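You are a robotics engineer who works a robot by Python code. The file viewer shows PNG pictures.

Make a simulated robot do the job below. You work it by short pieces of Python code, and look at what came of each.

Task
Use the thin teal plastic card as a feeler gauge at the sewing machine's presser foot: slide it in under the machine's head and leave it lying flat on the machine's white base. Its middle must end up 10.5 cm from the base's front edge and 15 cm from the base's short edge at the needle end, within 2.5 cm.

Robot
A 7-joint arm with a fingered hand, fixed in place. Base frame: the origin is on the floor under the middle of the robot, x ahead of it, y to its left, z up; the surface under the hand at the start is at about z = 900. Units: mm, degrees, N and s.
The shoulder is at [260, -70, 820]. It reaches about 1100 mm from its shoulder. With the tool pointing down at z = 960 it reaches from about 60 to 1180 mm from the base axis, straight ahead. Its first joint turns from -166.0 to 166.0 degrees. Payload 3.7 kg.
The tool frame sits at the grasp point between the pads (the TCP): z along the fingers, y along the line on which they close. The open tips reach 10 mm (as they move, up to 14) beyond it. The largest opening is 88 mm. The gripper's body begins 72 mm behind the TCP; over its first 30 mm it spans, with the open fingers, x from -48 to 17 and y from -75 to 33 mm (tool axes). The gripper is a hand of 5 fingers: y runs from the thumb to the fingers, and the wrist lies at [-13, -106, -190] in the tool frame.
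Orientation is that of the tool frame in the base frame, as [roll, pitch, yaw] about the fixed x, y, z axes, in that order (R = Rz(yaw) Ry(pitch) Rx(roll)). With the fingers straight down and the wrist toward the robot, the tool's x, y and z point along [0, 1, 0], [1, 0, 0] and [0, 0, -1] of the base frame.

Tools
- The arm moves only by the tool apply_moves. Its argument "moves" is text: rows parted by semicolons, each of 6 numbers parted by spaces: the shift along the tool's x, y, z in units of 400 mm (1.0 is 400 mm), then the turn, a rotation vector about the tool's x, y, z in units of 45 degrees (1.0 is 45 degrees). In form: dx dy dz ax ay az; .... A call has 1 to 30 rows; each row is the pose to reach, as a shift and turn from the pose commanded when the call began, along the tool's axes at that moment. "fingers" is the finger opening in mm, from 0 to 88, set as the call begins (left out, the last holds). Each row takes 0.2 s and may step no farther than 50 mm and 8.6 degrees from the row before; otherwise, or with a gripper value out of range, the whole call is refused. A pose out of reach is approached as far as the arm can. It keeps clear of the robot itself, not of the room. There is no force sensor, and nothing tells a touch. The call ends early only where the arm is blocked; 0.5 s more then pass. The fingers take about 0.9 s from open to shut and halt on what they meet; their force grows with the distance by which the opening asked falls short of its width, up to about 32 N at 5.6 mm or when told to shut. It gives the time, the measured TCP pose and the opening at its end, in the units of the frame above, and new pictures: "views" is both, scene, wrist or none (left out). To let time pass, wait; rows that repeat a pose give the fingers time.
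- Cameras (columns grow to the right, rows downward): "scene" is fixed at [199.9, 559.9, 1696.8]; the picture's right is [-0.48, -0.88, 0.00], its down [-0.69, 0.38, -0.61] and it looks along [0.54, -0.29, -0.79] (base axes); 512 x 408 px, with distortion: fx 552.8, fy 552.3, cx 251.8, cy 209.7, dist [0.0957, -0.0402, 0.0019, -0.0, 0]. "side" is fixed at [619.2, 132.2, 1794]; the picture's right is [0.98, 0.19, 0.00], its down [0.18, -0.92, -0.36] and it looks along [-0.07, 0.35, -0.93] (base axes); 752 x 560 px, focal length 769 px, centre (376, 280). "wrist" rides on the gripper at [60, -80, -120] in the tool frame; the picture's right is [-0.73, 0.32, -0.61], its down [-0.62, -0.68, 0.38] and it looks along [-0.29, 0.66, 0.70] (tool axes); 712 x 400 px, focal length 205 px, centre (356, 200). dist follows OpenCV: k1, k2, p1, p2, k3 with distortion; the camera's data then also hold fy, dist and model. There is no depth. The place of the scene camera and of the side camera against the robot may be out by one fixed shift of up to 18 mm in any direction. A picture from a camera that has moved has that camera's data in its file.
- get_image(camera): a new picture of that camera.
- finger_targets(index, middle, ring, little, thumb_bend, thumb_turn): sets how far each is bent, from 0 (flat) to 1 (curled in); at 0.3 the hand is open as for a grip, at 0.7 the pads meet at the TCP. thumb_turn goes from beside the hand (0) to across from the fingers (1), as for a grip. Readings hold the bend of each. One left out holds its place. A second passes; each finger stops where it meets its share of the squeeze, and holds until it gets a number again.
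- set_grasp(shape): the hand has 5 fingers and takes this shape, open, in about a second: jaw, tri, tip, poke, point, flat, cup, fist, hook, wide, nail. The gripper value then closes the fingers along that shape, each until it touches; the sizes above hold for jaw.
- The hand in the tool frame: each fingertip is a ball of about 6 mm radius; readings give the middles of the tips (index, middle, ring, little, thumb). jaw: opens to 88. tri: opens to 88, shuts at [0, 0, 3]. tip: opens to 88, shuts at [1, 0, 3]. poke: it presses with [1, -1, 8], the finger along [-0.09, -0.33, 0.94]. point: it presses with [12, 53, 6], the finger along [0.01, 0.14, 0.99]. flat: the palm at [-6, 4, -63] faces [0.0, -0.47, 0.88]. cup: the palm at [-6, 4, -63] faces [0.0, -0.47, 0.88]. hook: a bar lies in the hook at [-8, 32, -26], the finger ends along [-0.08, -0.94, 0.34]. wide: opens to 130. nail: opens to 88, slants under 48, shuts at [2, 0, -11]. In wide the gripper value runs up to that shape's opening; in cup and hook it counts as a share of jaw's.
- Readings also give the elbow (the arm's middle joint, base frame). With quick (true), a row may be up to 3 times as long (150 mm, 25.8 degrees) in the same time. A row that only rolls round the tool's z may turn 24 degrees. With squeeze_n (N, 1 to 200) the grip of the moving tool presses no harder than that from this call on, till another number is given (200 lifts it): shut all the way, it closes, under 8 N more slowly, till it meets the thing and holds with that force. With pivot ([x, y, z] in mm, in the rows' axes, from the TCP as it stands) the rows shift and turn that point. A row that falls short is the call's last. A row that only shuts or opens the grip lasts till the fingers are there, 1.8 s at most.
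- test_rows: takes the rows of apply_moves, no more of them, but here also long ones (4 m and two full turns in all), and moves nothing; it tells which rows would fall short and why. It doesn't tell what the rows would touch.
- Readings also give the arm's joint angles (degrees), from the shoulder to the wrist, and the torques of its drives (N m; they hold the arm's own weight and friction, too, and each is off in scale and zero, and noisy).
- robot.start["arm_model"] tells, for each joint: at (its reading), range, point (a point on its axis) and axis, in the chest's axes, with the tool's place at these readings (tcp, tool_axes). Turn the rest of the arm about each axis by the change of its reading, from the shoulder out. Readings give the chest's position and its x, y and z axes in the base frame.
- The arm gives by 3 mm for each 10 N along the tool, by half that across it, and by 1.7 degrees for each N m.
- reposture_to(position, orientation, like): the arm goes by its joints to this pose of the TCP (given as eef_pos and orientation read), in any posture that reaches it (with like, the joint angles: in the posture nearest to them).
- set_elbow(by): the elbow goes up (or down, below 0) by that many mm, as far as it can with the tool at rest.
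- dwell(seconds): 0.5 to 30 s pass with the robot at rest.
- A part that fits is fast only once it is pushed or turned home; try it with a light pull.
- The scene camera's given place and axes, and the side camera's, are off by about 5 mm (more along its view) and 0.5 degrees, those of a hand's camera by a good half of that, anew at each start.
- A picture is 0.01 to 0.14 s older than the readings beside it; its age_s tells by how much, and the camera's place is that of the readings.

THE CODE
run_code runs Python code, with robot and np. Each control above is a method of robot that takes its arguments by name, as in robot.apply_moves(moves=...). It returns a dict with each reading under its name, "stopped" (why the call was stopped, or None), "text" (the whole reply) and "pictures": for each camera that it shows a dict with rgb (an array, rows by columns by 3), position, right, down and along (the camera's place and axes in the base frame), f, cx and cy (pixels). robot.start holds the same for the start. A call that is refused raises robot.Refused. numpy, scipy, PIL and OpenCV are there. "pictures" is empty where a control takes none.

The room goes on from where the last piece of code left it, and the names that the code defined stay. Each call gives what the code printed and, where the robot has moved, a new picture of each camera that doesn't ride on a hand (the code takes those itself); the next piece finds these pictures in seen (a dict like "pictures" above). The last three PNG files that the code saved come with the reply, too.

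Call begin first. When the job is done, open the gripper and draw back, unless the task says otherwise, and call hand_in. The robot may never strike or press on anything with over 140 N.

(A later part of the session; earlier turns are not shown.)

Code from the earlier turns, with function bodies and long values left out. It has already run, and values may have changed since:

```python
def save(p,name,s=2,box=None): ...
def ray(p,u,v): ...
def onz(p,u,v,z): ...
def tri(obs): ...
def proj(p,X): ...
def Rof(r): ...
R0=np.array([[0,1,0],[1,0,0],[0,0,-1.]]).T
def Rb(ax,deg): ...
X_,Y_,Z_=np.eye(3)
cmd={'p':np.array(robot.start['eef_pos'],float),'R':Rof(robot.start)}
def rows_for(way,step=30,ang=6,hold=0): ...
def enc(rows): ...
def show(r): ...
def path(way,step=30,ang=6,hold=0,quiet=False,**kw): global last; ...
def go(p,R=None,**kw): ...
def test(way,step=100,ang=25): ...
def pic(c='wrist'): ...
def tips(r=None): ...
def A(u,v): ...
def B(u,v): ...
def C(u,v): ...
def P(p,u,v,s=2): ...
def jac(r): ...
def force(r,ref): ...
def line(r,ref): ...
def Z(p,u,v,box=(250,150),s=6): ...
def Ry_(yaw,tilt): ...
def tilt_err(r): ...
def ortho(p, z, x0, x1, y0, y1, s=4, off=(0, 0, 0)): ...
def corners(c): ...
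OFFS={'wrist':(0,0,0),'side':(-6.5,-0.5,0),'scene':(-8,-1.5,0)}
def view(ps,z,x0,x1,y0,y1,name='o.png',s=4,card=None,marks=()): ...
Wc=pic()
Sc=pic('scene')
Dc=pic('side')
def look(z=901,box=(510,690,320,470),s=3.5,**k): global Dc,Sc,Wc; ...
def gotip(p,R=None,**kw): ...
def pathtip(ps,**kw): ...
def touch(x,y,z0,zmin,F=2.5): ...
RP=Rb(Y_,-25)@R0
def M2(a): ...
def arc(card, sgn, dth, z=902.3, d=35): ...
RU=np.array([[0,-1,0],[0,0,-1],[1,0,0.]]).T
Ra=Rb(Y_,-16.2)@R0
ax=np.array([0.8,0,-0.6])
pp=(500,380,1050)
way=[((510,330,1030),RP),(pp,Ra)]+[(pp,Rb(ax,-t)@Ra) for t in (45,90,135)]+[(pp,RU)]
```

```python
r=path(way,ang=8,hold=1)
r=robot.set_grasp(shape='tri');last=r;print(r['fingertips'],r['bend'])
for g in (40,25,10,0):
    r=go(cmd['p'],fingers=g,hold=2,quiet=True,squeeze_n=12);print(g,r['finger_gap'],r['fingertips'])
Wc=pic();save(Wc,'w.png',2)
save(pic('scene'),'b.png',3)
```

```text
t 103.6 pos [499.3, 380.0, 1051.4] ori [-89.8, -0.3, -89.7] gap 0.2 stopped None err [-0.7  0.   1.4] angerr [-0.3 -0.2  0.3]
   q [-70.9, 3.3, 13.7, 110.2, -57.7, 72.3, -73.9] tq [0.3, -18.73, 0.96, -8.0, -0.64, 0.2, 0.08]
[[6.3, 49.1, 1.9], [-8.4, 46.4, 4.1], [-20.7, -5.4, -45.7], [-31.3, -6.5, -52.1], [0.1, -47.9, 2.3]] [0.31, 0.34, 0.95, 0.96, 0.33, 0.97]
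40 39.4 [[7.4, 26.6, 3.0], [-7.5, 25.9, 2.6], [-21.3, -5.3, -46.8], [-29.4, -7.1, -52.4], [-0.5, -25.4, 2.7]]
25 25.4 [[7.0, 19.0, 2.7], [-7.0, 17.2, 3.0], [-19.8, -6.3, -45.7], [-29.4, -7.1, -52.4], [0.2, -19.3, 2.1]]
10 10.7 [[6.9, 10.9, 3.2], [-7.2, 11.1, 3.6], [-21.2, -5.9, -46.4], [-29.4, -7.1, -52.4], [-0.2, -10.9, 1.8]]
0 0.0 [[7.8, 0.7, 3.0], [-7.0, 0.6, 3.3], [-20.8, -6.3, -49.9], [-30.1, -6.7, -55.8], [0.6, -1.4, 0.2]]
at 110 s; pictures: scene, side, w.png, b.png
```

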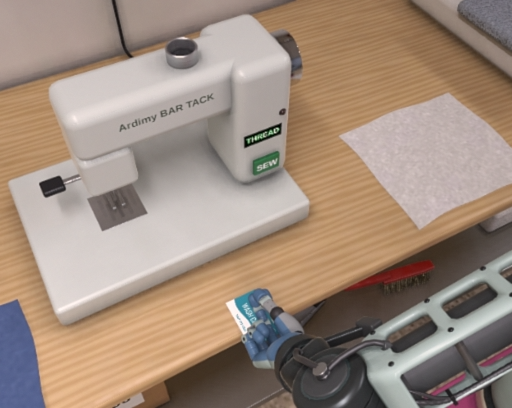

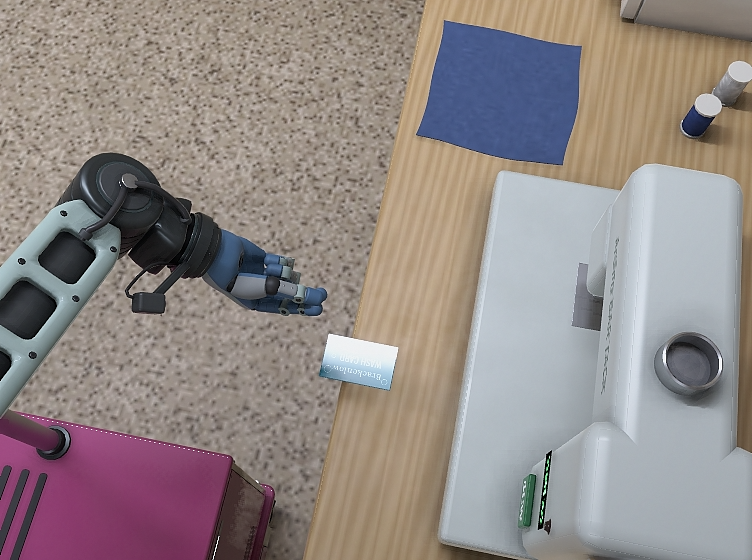

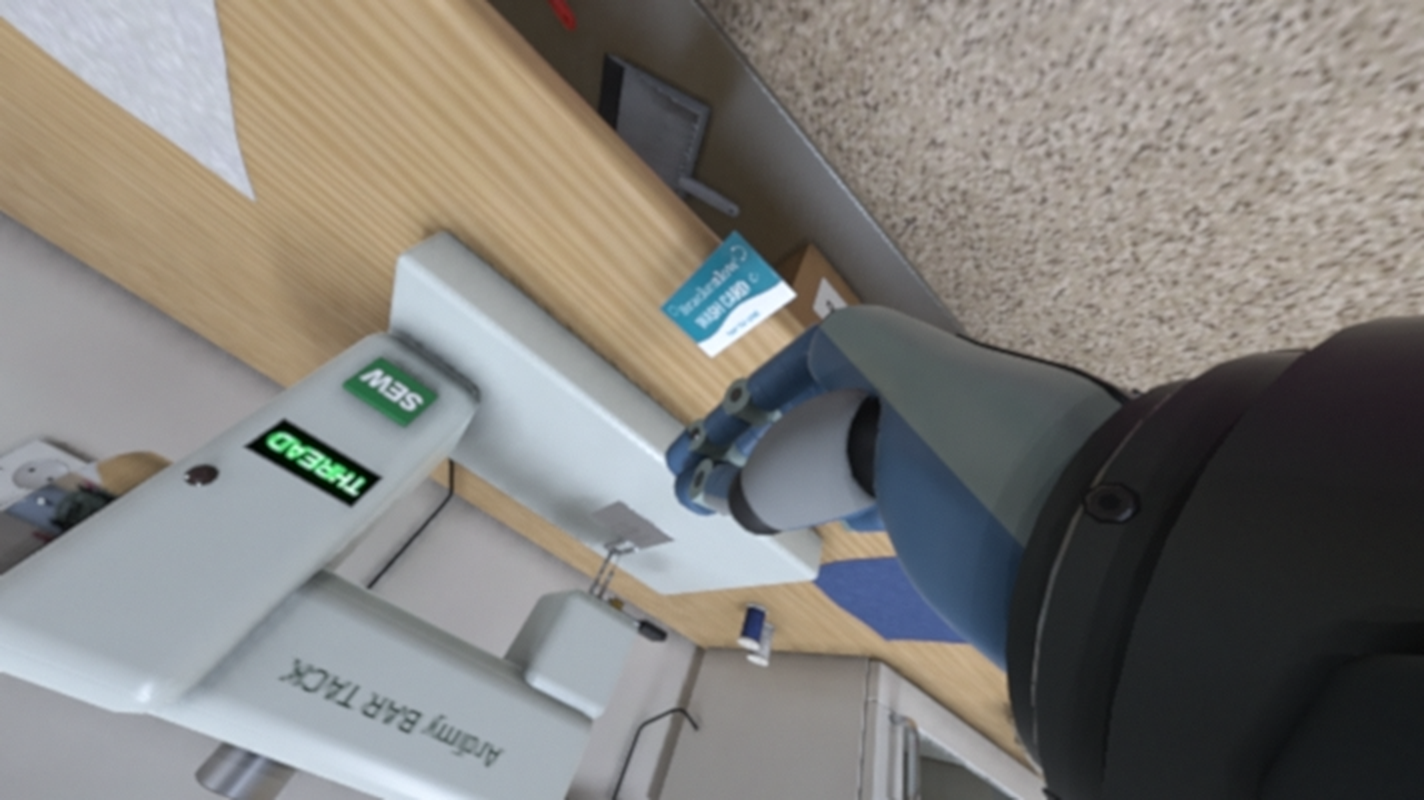

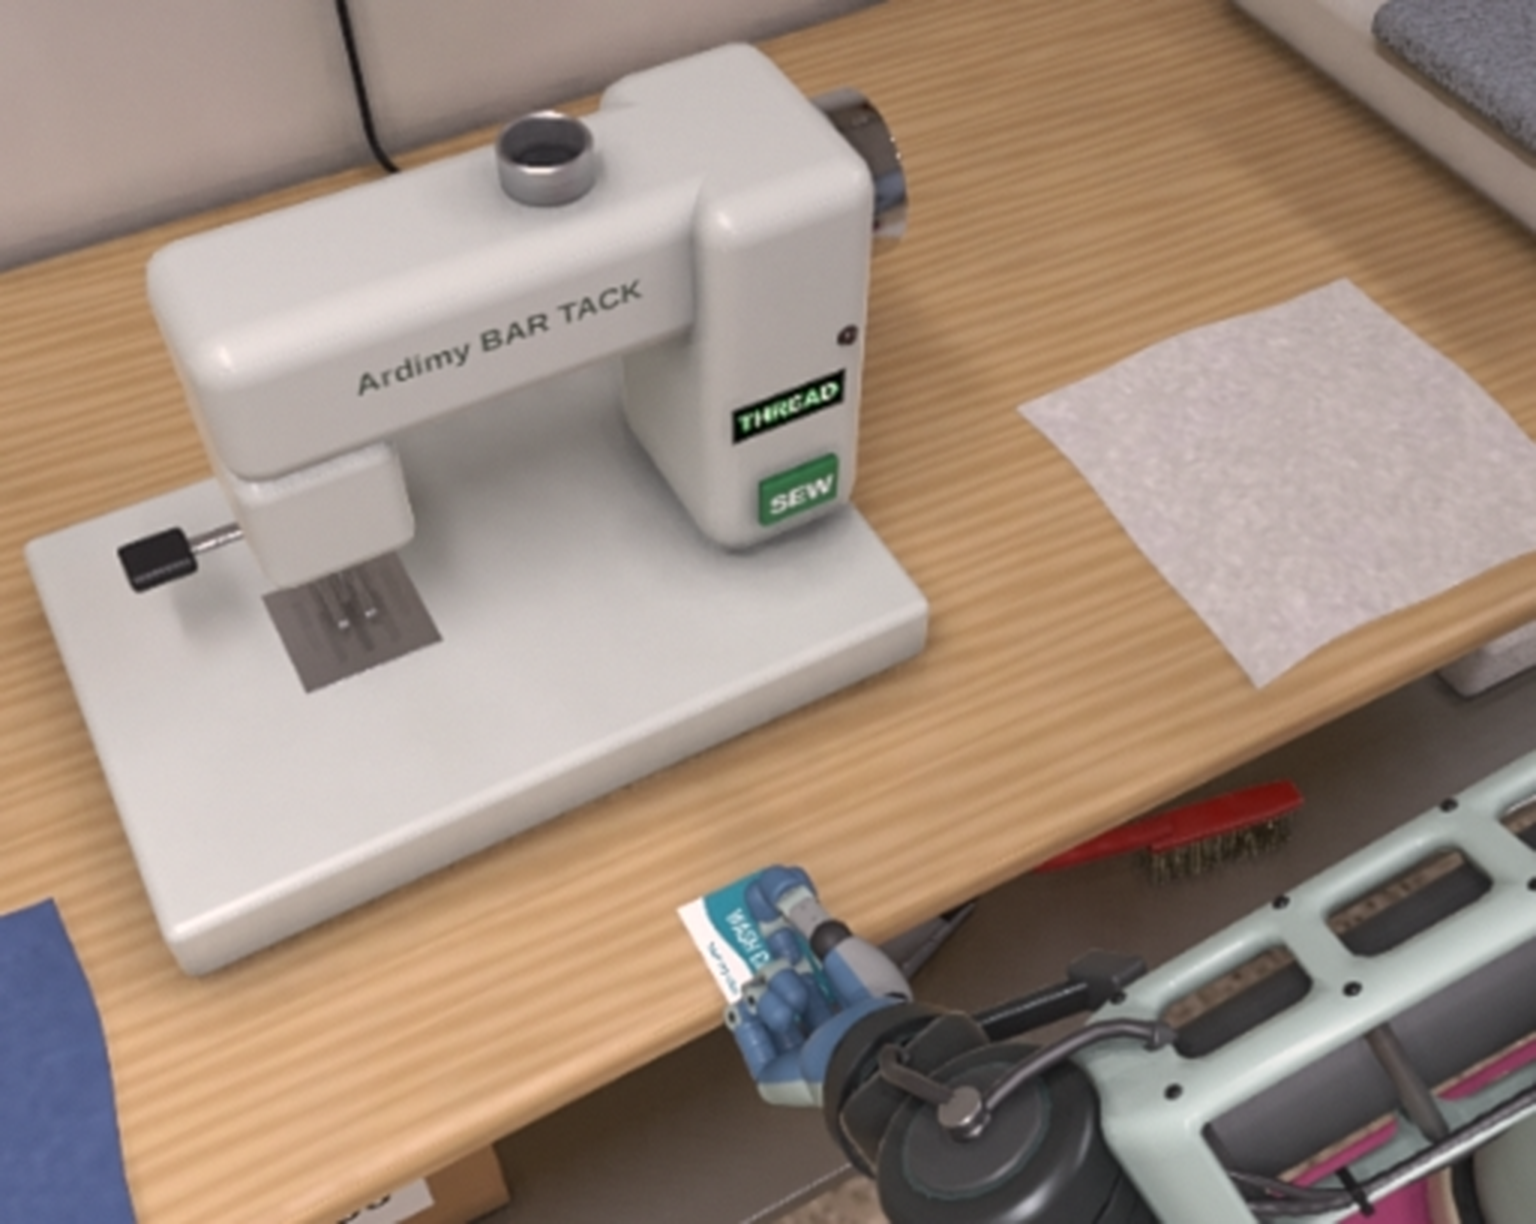

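```python
r=path([((465,366,980),RU),((465,365,900),RU)],step=25,fingers=28,hold=2)
print(tips()[[0,1,4]])
look(z=900,box=(440,620,290,440))
save(Wc,'w.png',2)
```

```text
t 112.5 pos [461.2, 366.4, 899.9] ori [-89.9, -0.1, -90.0] gap 28.1 stopped None err [-3.8  1.4 -0.1] angerr [-0.1 -0.1  0. ]
   q [-73.5, 11.1, 16.8, 124.6, -65.0, 66.8, -50.2] tq [0.26, -22.63, 0.77, -6.7, -0.4, 0.45, -0.09]
[[464.6 358.7 880. ]
 [464.2 373.2 880.6]
 [463.3 365.4 920.4]]
at 113 s; pictures: scene, side, o.png, w.png
```

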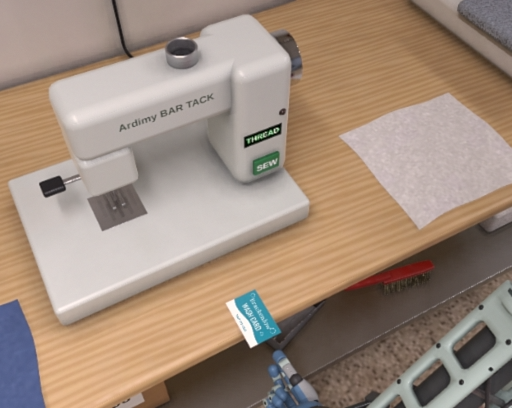

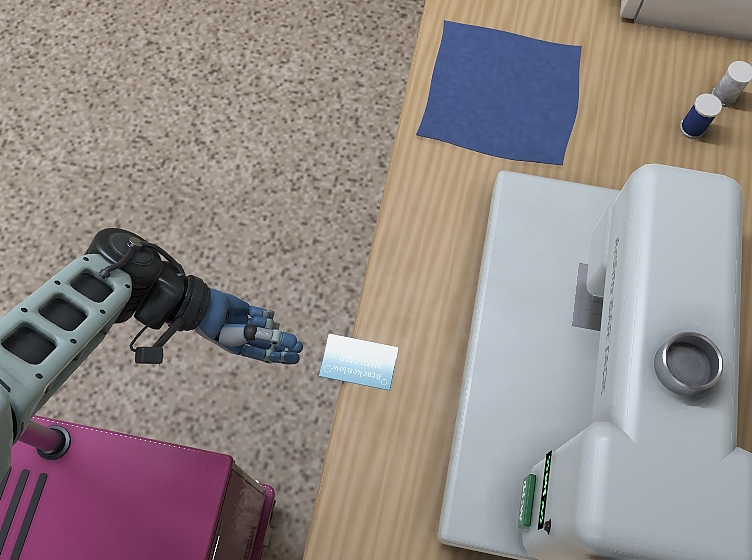

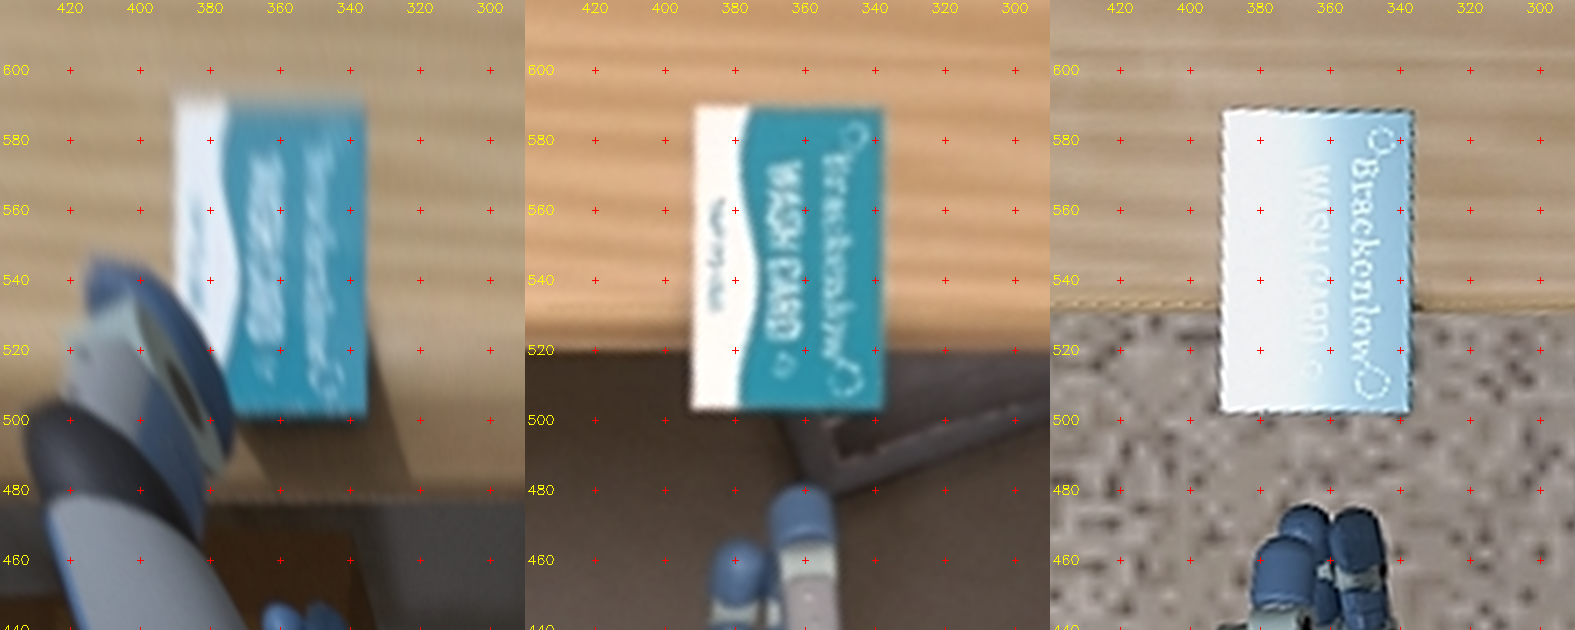

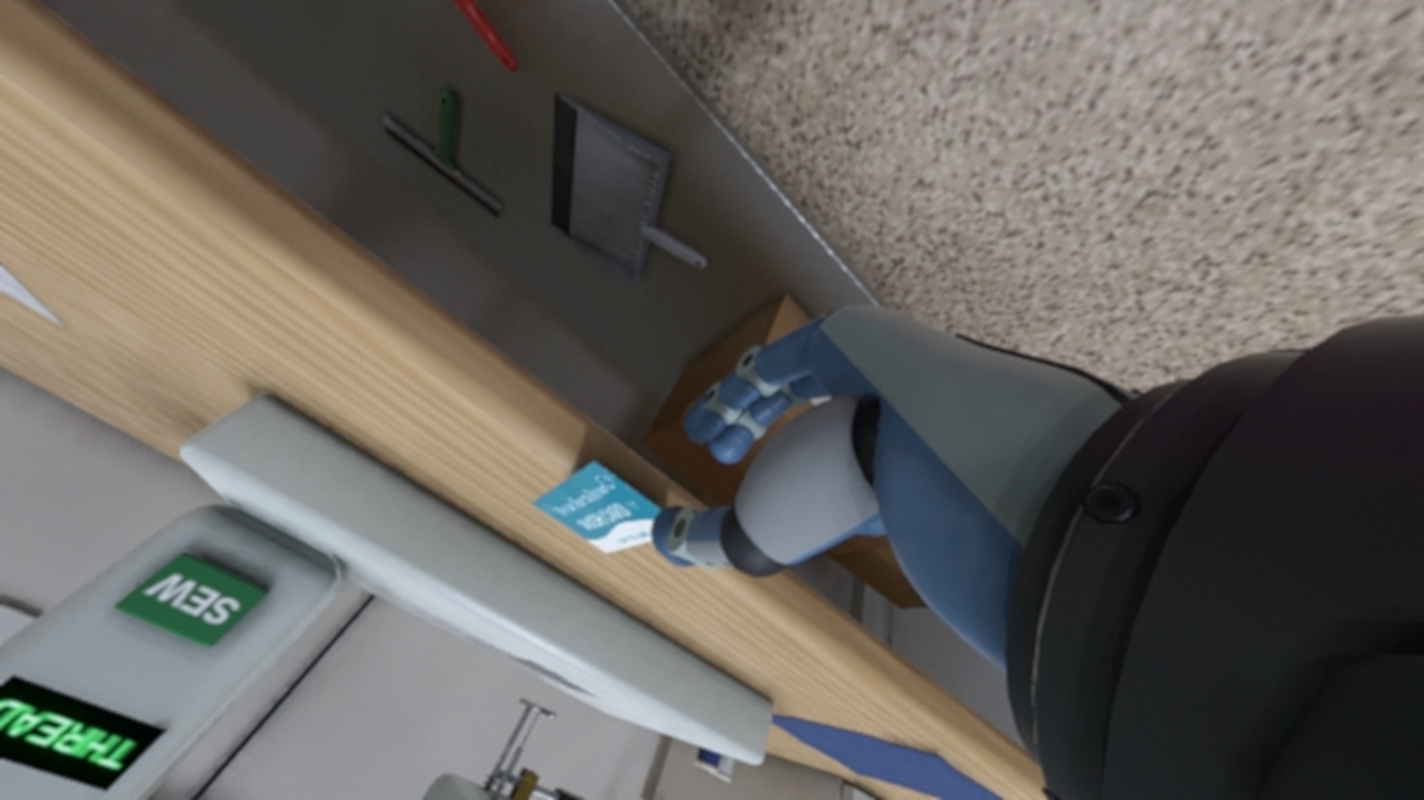

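```python
r=go((500,364.5,900.5),step=10,hold=1)
r=go((513.5,364.5,900.5),step=5,hold=2)
print(tips()[[0,1,4]])
look(z=900,box=(440,620,290,440))
save(Wc,'a.png',6,(250,170,420,310))
```

```text
t 113.7 pos [496.4, 365.3, 899.7] ori [-89.9, -0.1, -90.0] gap 28.1 stopped None err [-3.6  0.8 -0.8] angerr [-0.1 -0.1  0. ]
   q [-70.5, 11.0, 15.0, 124.4, -67.1, 63.7, -52.2] tq [-0.22, -22.61, 1.1, -6.72, -0.55, 0.46, -0.13]
t 114.8 pos [511.6, 365.4, 900.7] ori [-89.9, -0.1, -89.8] gap 28.1 stopped None err [-1.9  0.9  0.2] angerr [-0.1 -0.1  0.2]
   q [-69.4, 11.1, 14.3, 124.1, -68.0, 62.5, -53.0] tq [0.16, -22.36, 0.9, -6.8, -0.4, 0.61, 0.02]
[[515.1 357.7 880.8]
 [514.6 372.2 881.4]
 [513.7 364.4 921.2]]
at 115 s; pictures: scene, side, o.png, a.png
```

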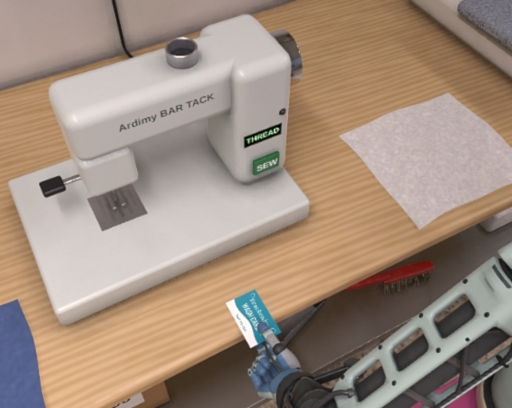

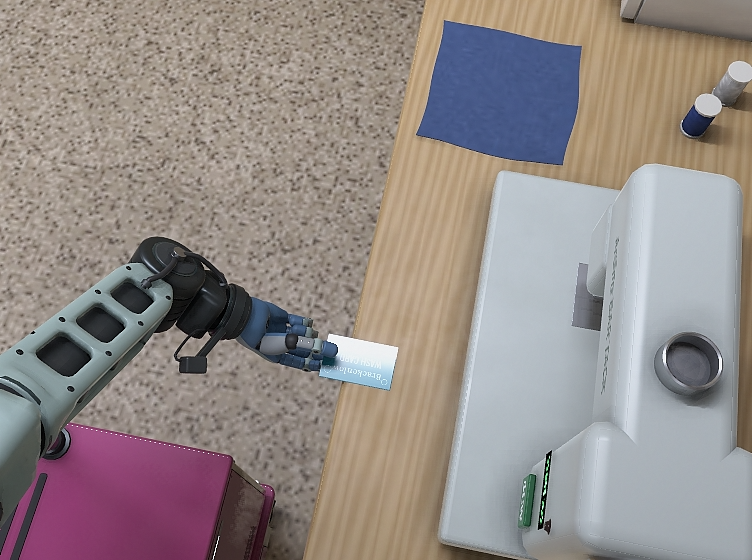

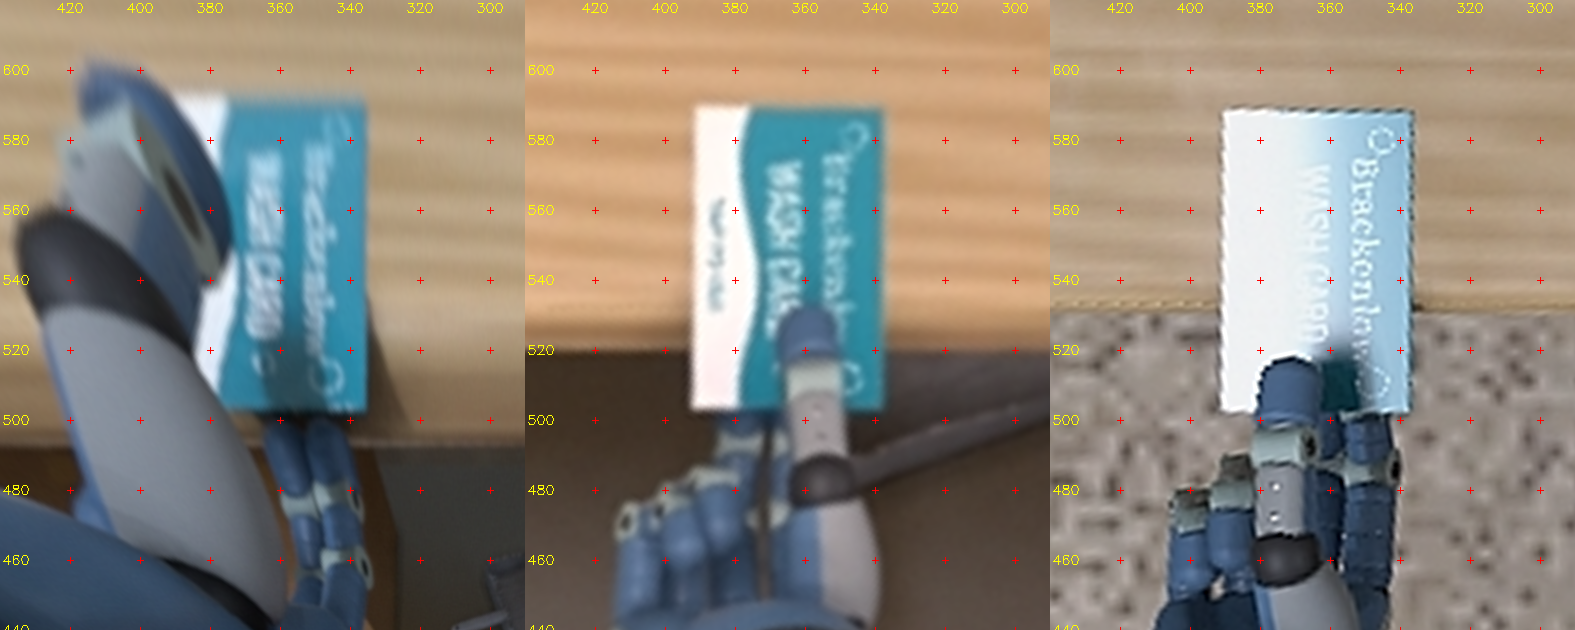

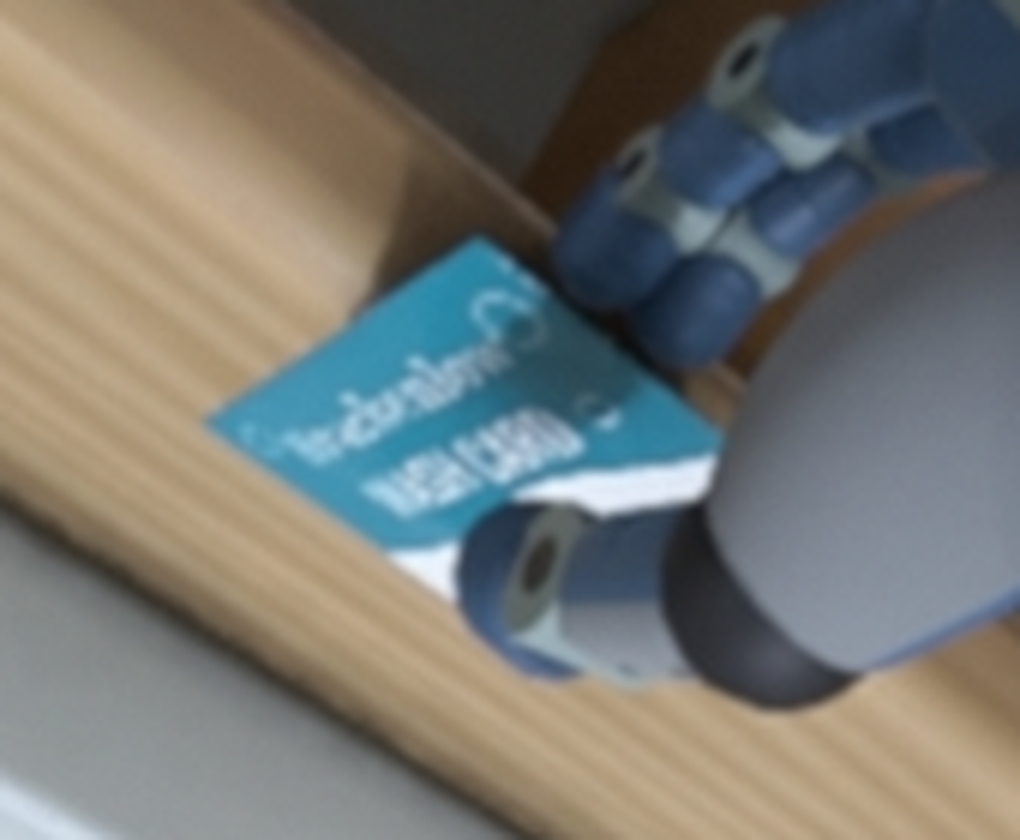

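```python
r=go((515.5,364.5,901),fingers=10,hold=2,squeeze_n=10);print(r['fingertips'])
r=go(cmd['p'],fingers=0,hold=3,squeeze_n=10);print(r['fingertips'])
look(z=900,box=(440,620,290,440))
save(Wc,'a.png',6,(250,170,420,310))
```

```text
t 115.9 pos [515.8, 364.9, 902.3] ori [-89.9, -0.1, -89.8] gap 11.6 stopped None err [0.3 0.4 1.3] angerr [-0.1 -0.1  0.2]
   q [-69.2, 11.1, 14.2, 124.1, -68.2, 62.3, -53.2] tq [0.19, -22.23, 1.11, -6.71, -0.47, 0.6, -0.08]
[[6.7, 9.3, 3.3], [-8.2, 8.4, 3.0], [-21.4, -7.1, -46.0], [-29.6, -7.3, -52.2], [0.0, -8.7, 1.1]]
t 117.5 pos [515.8, 364.8, 902.3] ori [-89.9, -0.1, -89.7] gap 0.0 stopped None err [0.3 0.3 1.3] angerr [-0.1 -0.1  0.3]
   q [-69.2, 11.1, 14.2, 124.1, -68.2, 62.3, -53.2] tq [0.16, -22.02, 1.05, -6.64, -0.46, 0.61, -0.05]
[[8.6, 1.8, 3.1], [-6.4, 1.6, 3.1], [-21.2, -5.8, -50.8], [-30.5, -5.6, -56.1], [-0.2, -6.7, 2.5]]
at 118 s; pictures: scene, side, o.png, a.png
```

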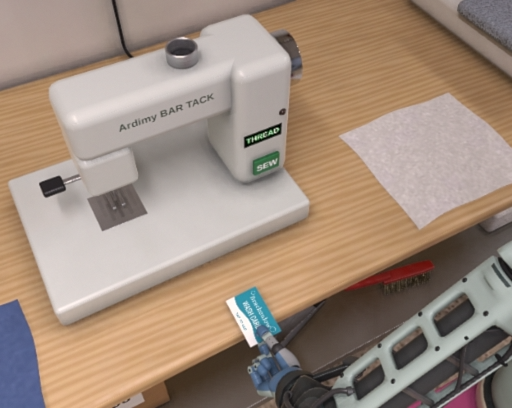

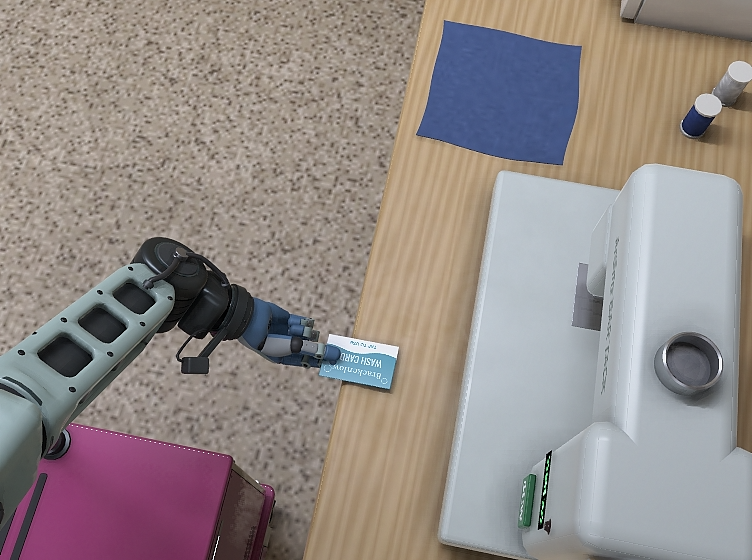

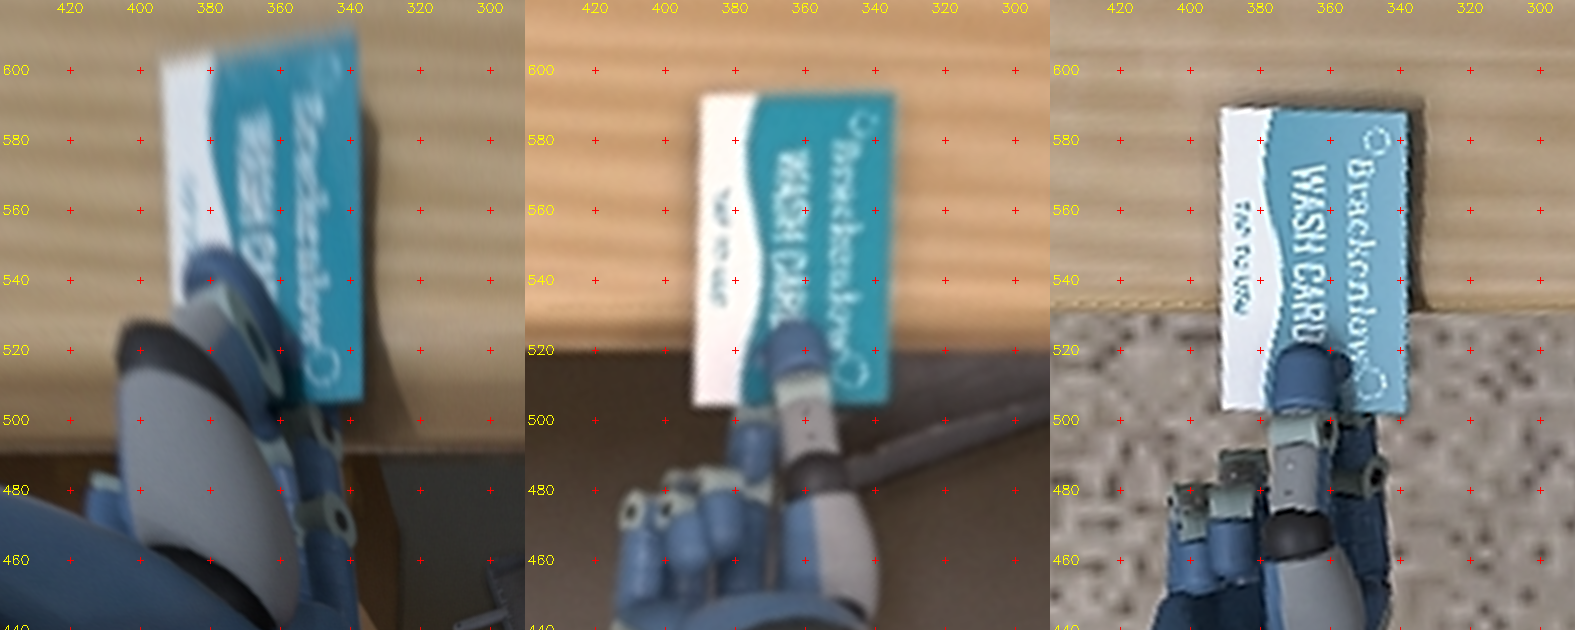

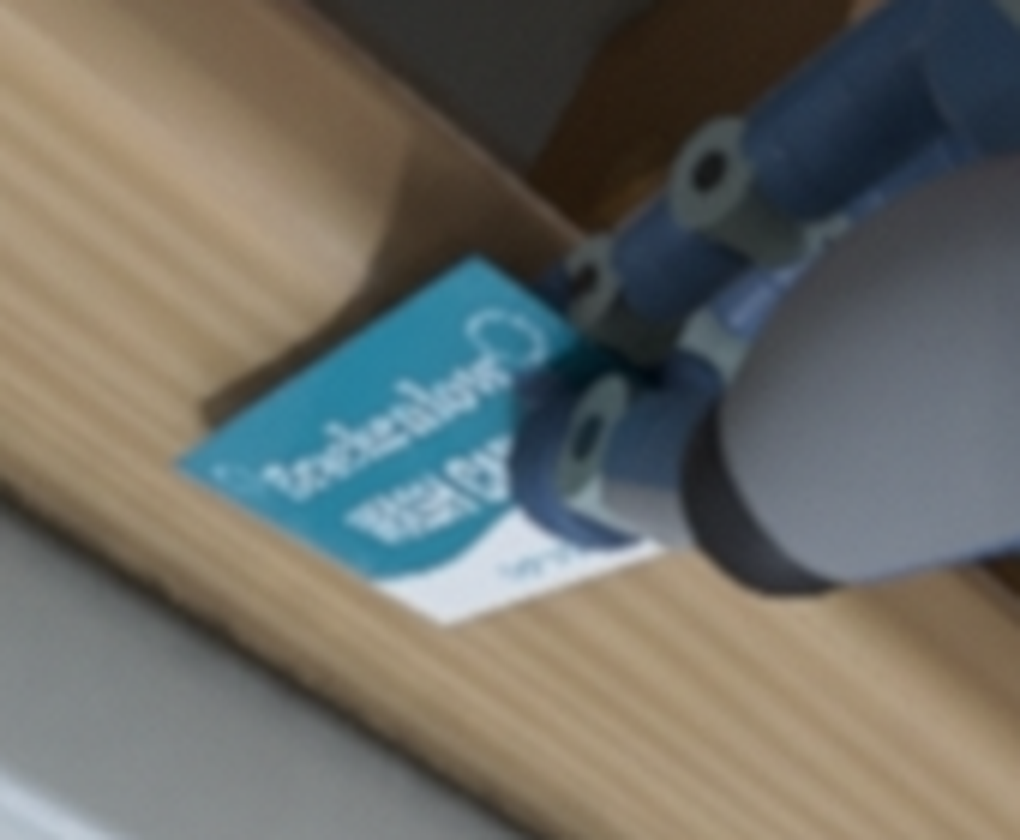

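```python
r=go((515.5,364.5,925),step=6,hold=1);print(r['fingertips'])
r=path([((520,380,985),RU),((570,481,985),RU)],step=15,hold=2);print(r['fingertips'])
look(z=948,box=(540,880,400,660),s=2)
save(Wc,'w.png',2)
```

```text
t 118.6 pos [514.3, 364.3, 925.4] ori [-89.9, -0.1, -90.0] gap 0.0 stopped None err [-1.2 -0.2  0.4] angerr [-0.1 -0.1  0. ]
   q [-68.6, 9.1, 14.5, 122.6, -66.2, 63.3, -56.9] tq [-0.04, -20.94, 1.03, -7.23, -0.43, 0.49, -0.04]
[[8.5, 2.3, 3.6], [-8.5, 3.0, 3.4], [-21.2, -5.1, -55.7], [-30.8, -4.9, -59.3], [-0.2, -6.7, 2.5]]
t 121.7 pos [567.5, 481.6, 984.6] ori [-89.9, -0.2, -89.8] gap 0.0 stopped None err [-2.5  0.6 -0.4] angerr [-0.2 -0.1  0.2]
   q [-69.6, 19.1, 10.9, 99.0, -62.9, 67.7, -71.4] tq [-0.39, -30.19, 1.41, -7.69, -0.7, 0.22, 0.05]
[[6.6, 2.4, 3.5], [-6.5, 2.9, 3.1], [-21.6, -3.9, -54.4], [-30.8, -4.9, -59.3], [-0.5, -5.7, 2.2]]
at 122 s; pictures: scene, side, o.png, w.png
```

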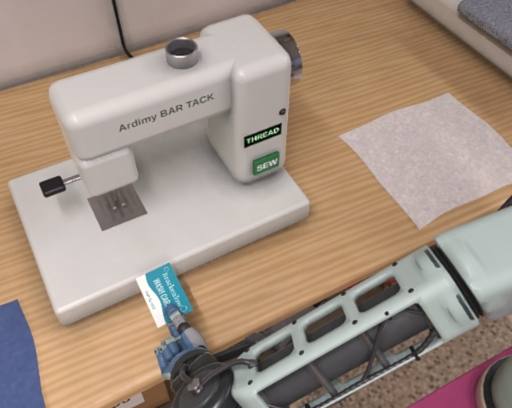

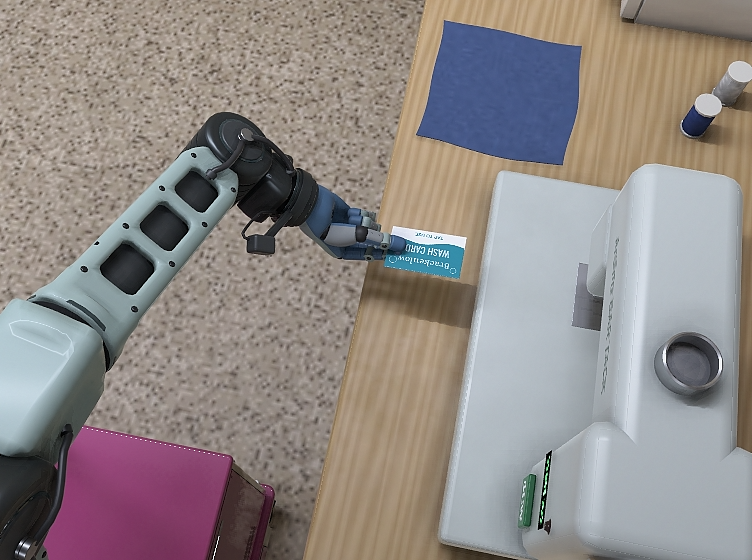

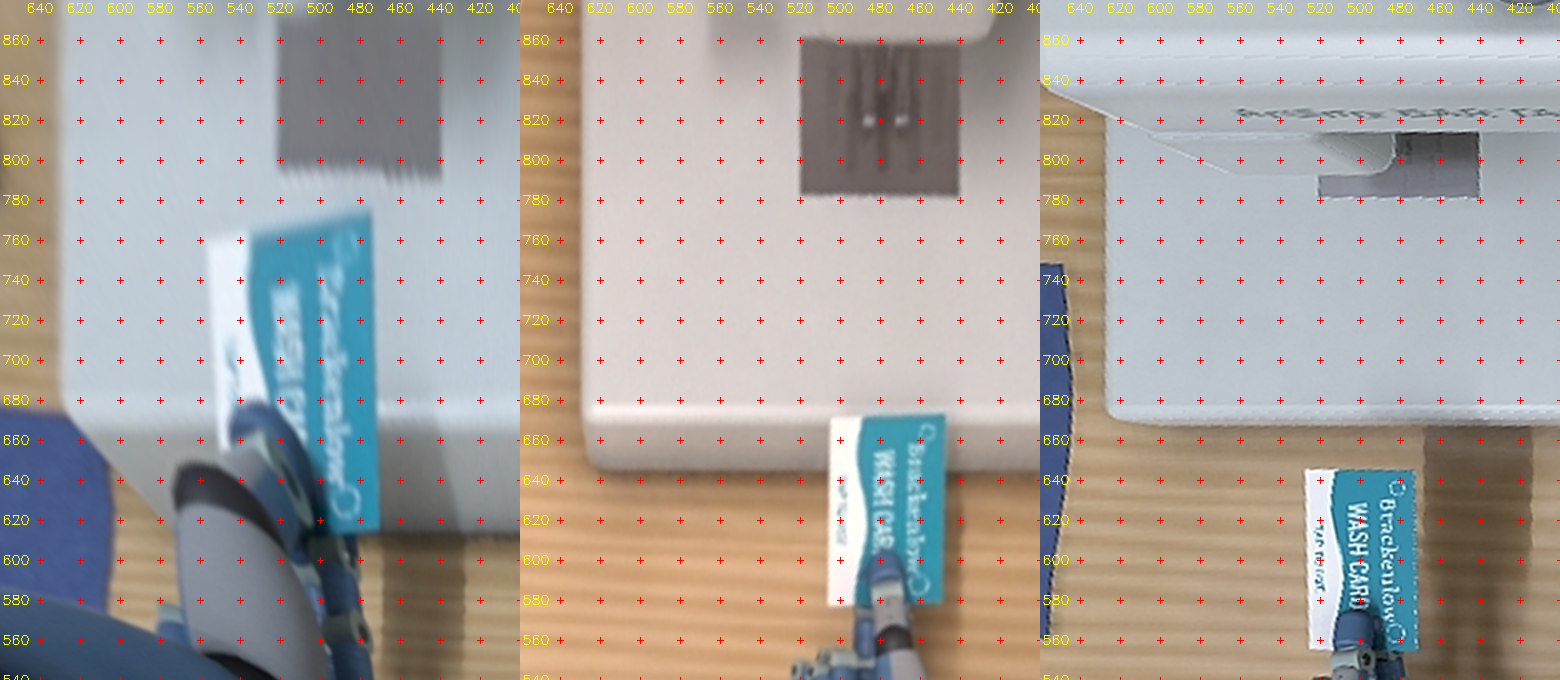

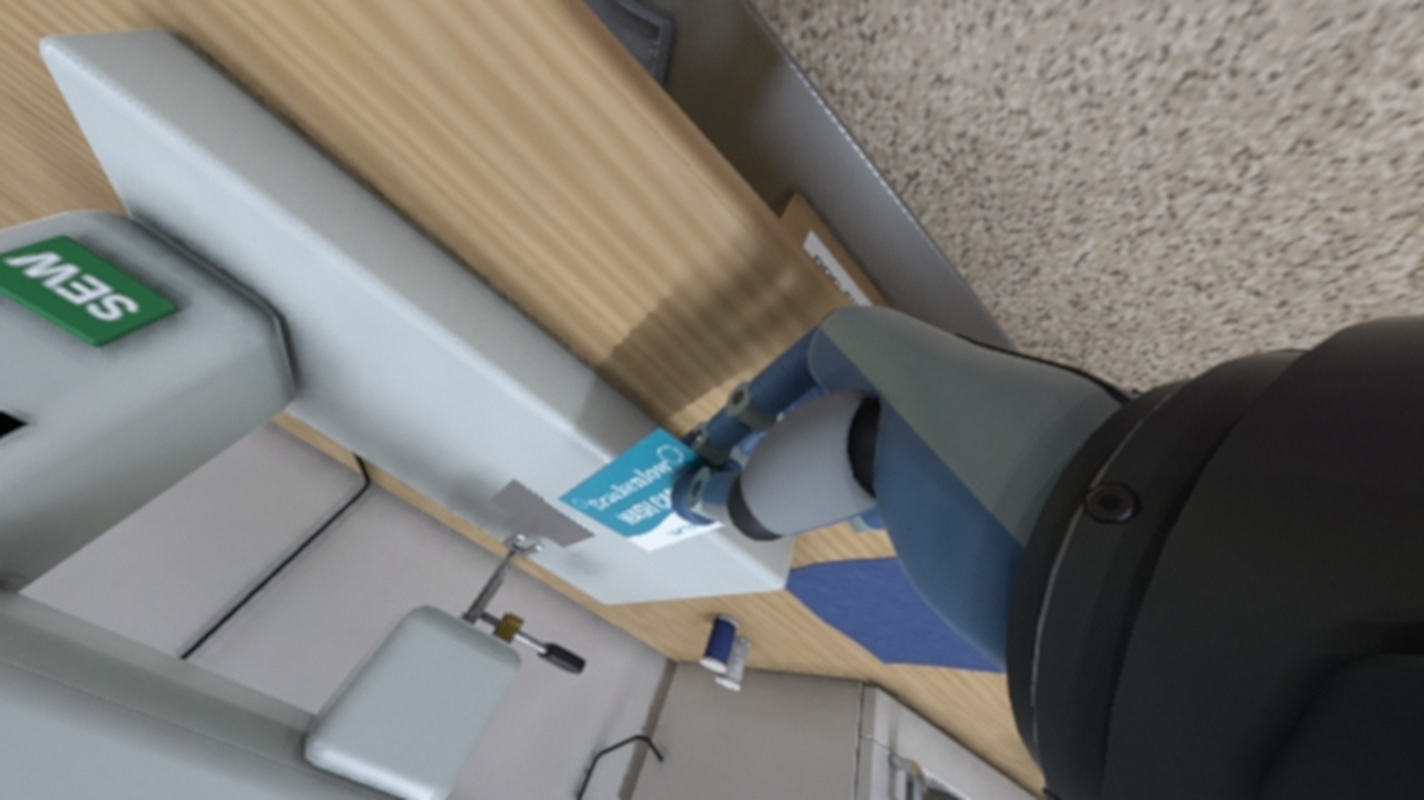

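```python
def tri_o(z,**k):
    A=np.zeros((3,3));b=np.zeros(3)
    for n,q in k.items():
        p={'wrist':Wc,'scene':Sc,'side':Dc}[n];o=p['position']+np.array(OFFS[n]);d=np.r_[q,z]-o;d/=np.linalg.norm(d)
        M=np.eye(3)-np.outer(d,d);A+=M;b+=M@o
    return np.linalg.solve(A,b)
print('FR',tri_o(948,wrist=(774,474),scene=(673,447),side=(645,471)))
print('FL',tri_o(948,wrist=(762,556),scene=(672,505),side=(645.5,527)))
print('NR',tri_o(948,wrist=(616,470),scene=(578,448),side=(555,471)))
print('NL',tri_o(948,scene=(577.5,506),side=(555.5,525)))
print('plate NR',tri_o(948,wrist=(790,439),scene=(782,440),side=(781.5,440)))
print(last['eef_pos'])
```

```text
FR [643.2 453.  995.1]
FL [644.2 506.7 992. ]
NR [557.5 453.8 989.2]
NL [558.2 508.3 984.7]
plate NR [780.8 439.3 950.6]
[567.5, 481.6, 984.6]
at 122 s; pictures: none, as the robot has not moved
```

```python
RL=Rb(Y_,5)@Rb(X_,4)@RU
r=path([((610,480,978),RL),((650,480,966),RL),((655,480,958),RL)],step=10,hold=2);print(tips()[[0,1,4]])
look(z=950,box=(600,780,405,555))
save(Wc,'a.png',6,(250,170,420,310))
```

```text
t 124.4 pos [652.4, 478.6, 958.1] ori [-94.9, 4.0, -90.1] gap 0.0 stopped None err [-2.6 -1.4  0.1] angerr [ 0.  -0.1  0.2]
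   q [-61.7, 21.4, 9.4, 97.0, -60.4, 56.6, -74.9] tq [0.3, -32.09, 1.3, -7.76, -0.48, 0.15, -0.06]
[[654.6 470.5 954.9]
 [655.3 485.3 955.4]
 [655.  477.8 964. ]]
at 124 s; pictures: scene, side, o.png, a.png
```

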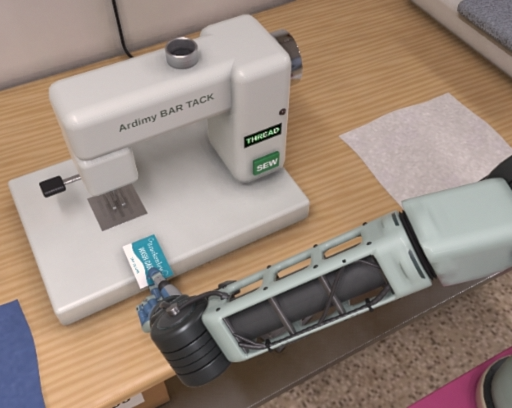

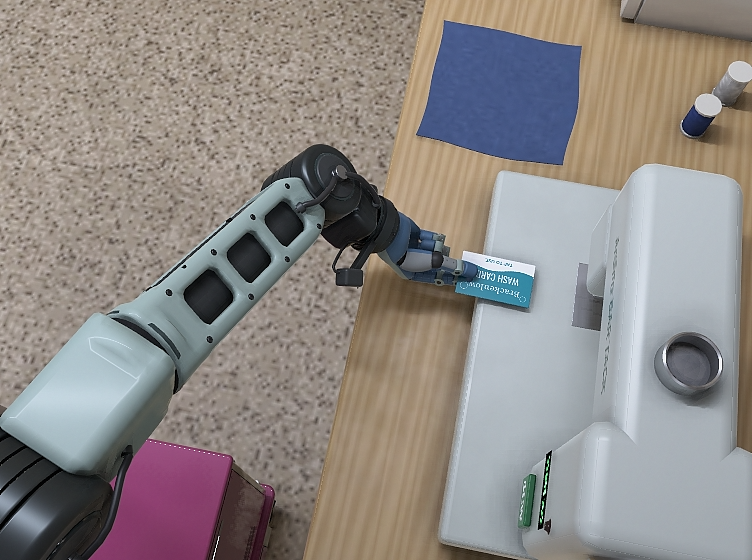

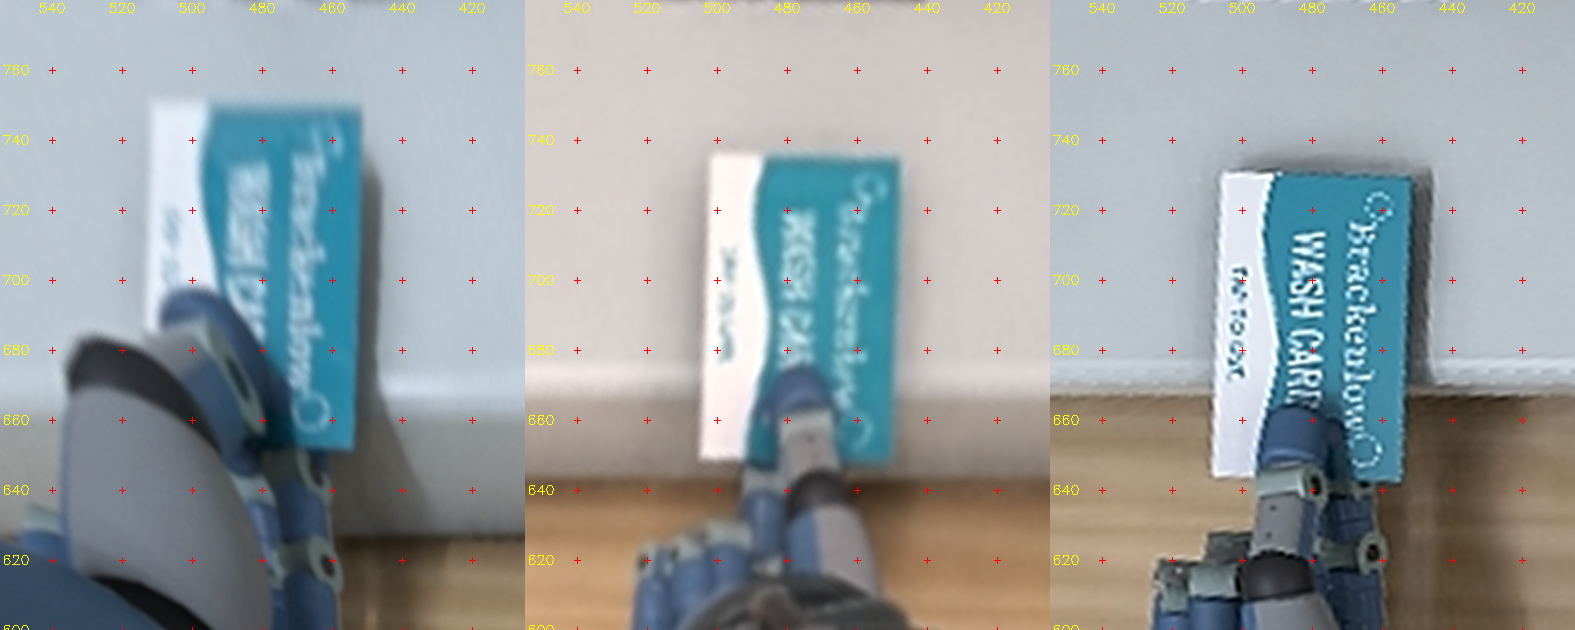

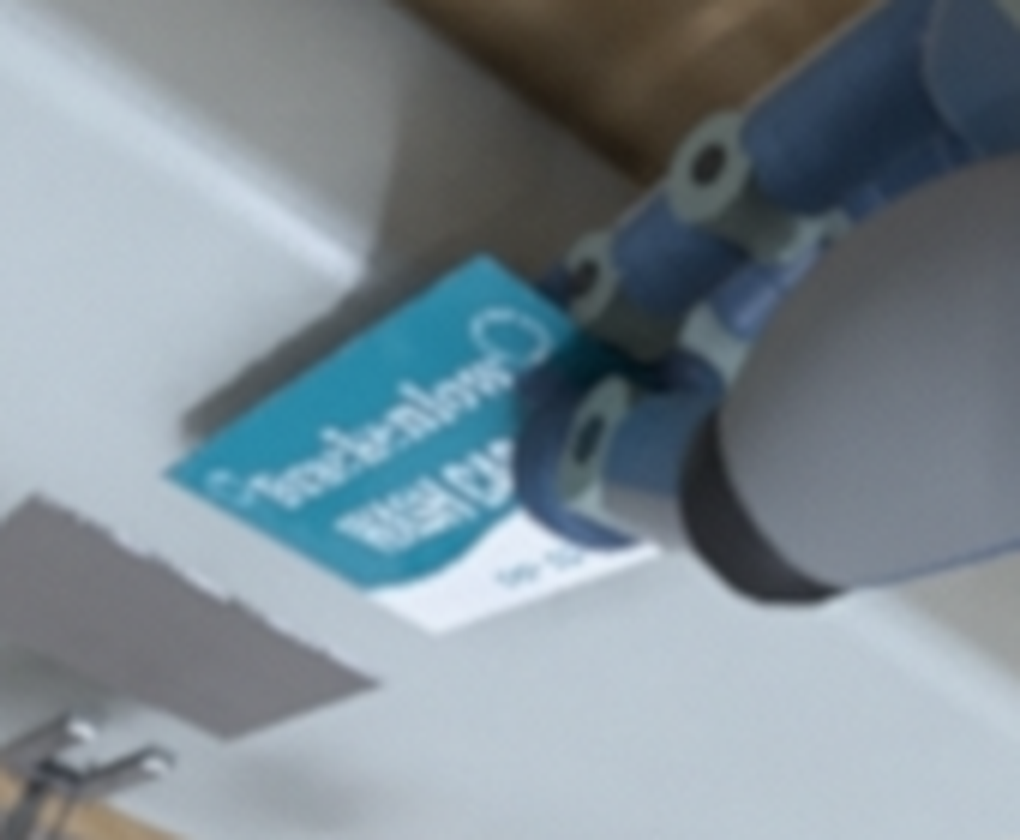

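```python
print('FR',tri_o(950,wrist=(749,452),scene=(734.5,448),side=(729,451.5)))
print('FL',tri_o(950,wrist=(751,512),scene=(736,502),side=(731,506)))
print('NR',tri_o(950,wrist=(652,454),scene=(648,450),side=(643,455)))
r=go((656,480,949.5),step=3,hold=2);print(tips()[[0,1,4]])
look(z=950,box=(600,780,405,555))
save(Wc,'a.png',6,(250,170,420,310))
```

```text
FR [728.  448.5 959. ]
FL [729.7 502.3 959.1]
NR [642.8 451.2 958.1]
t 125.5 pos [654.1, 479.9, 949.5] ori [-94.9, 4.0, -90.2] gap 0.0 stopped None err [-1.9 -0.1  0. ] angerr [ 0.  -0.1  0.1]
   q [-61.7, 22.0, 9.3, 97.2, -61.0, 56.0, -74.2] tq [0.37, -31.87, 0.94, -7.75, -0.45, 0.14, -0.08]
[[657.5 471.9 948.4]
 [657.3 486.2 946.7]
 [656.4 478.  954.9]]
at 126 s; pictures: scene, side, o.png, a.png
```

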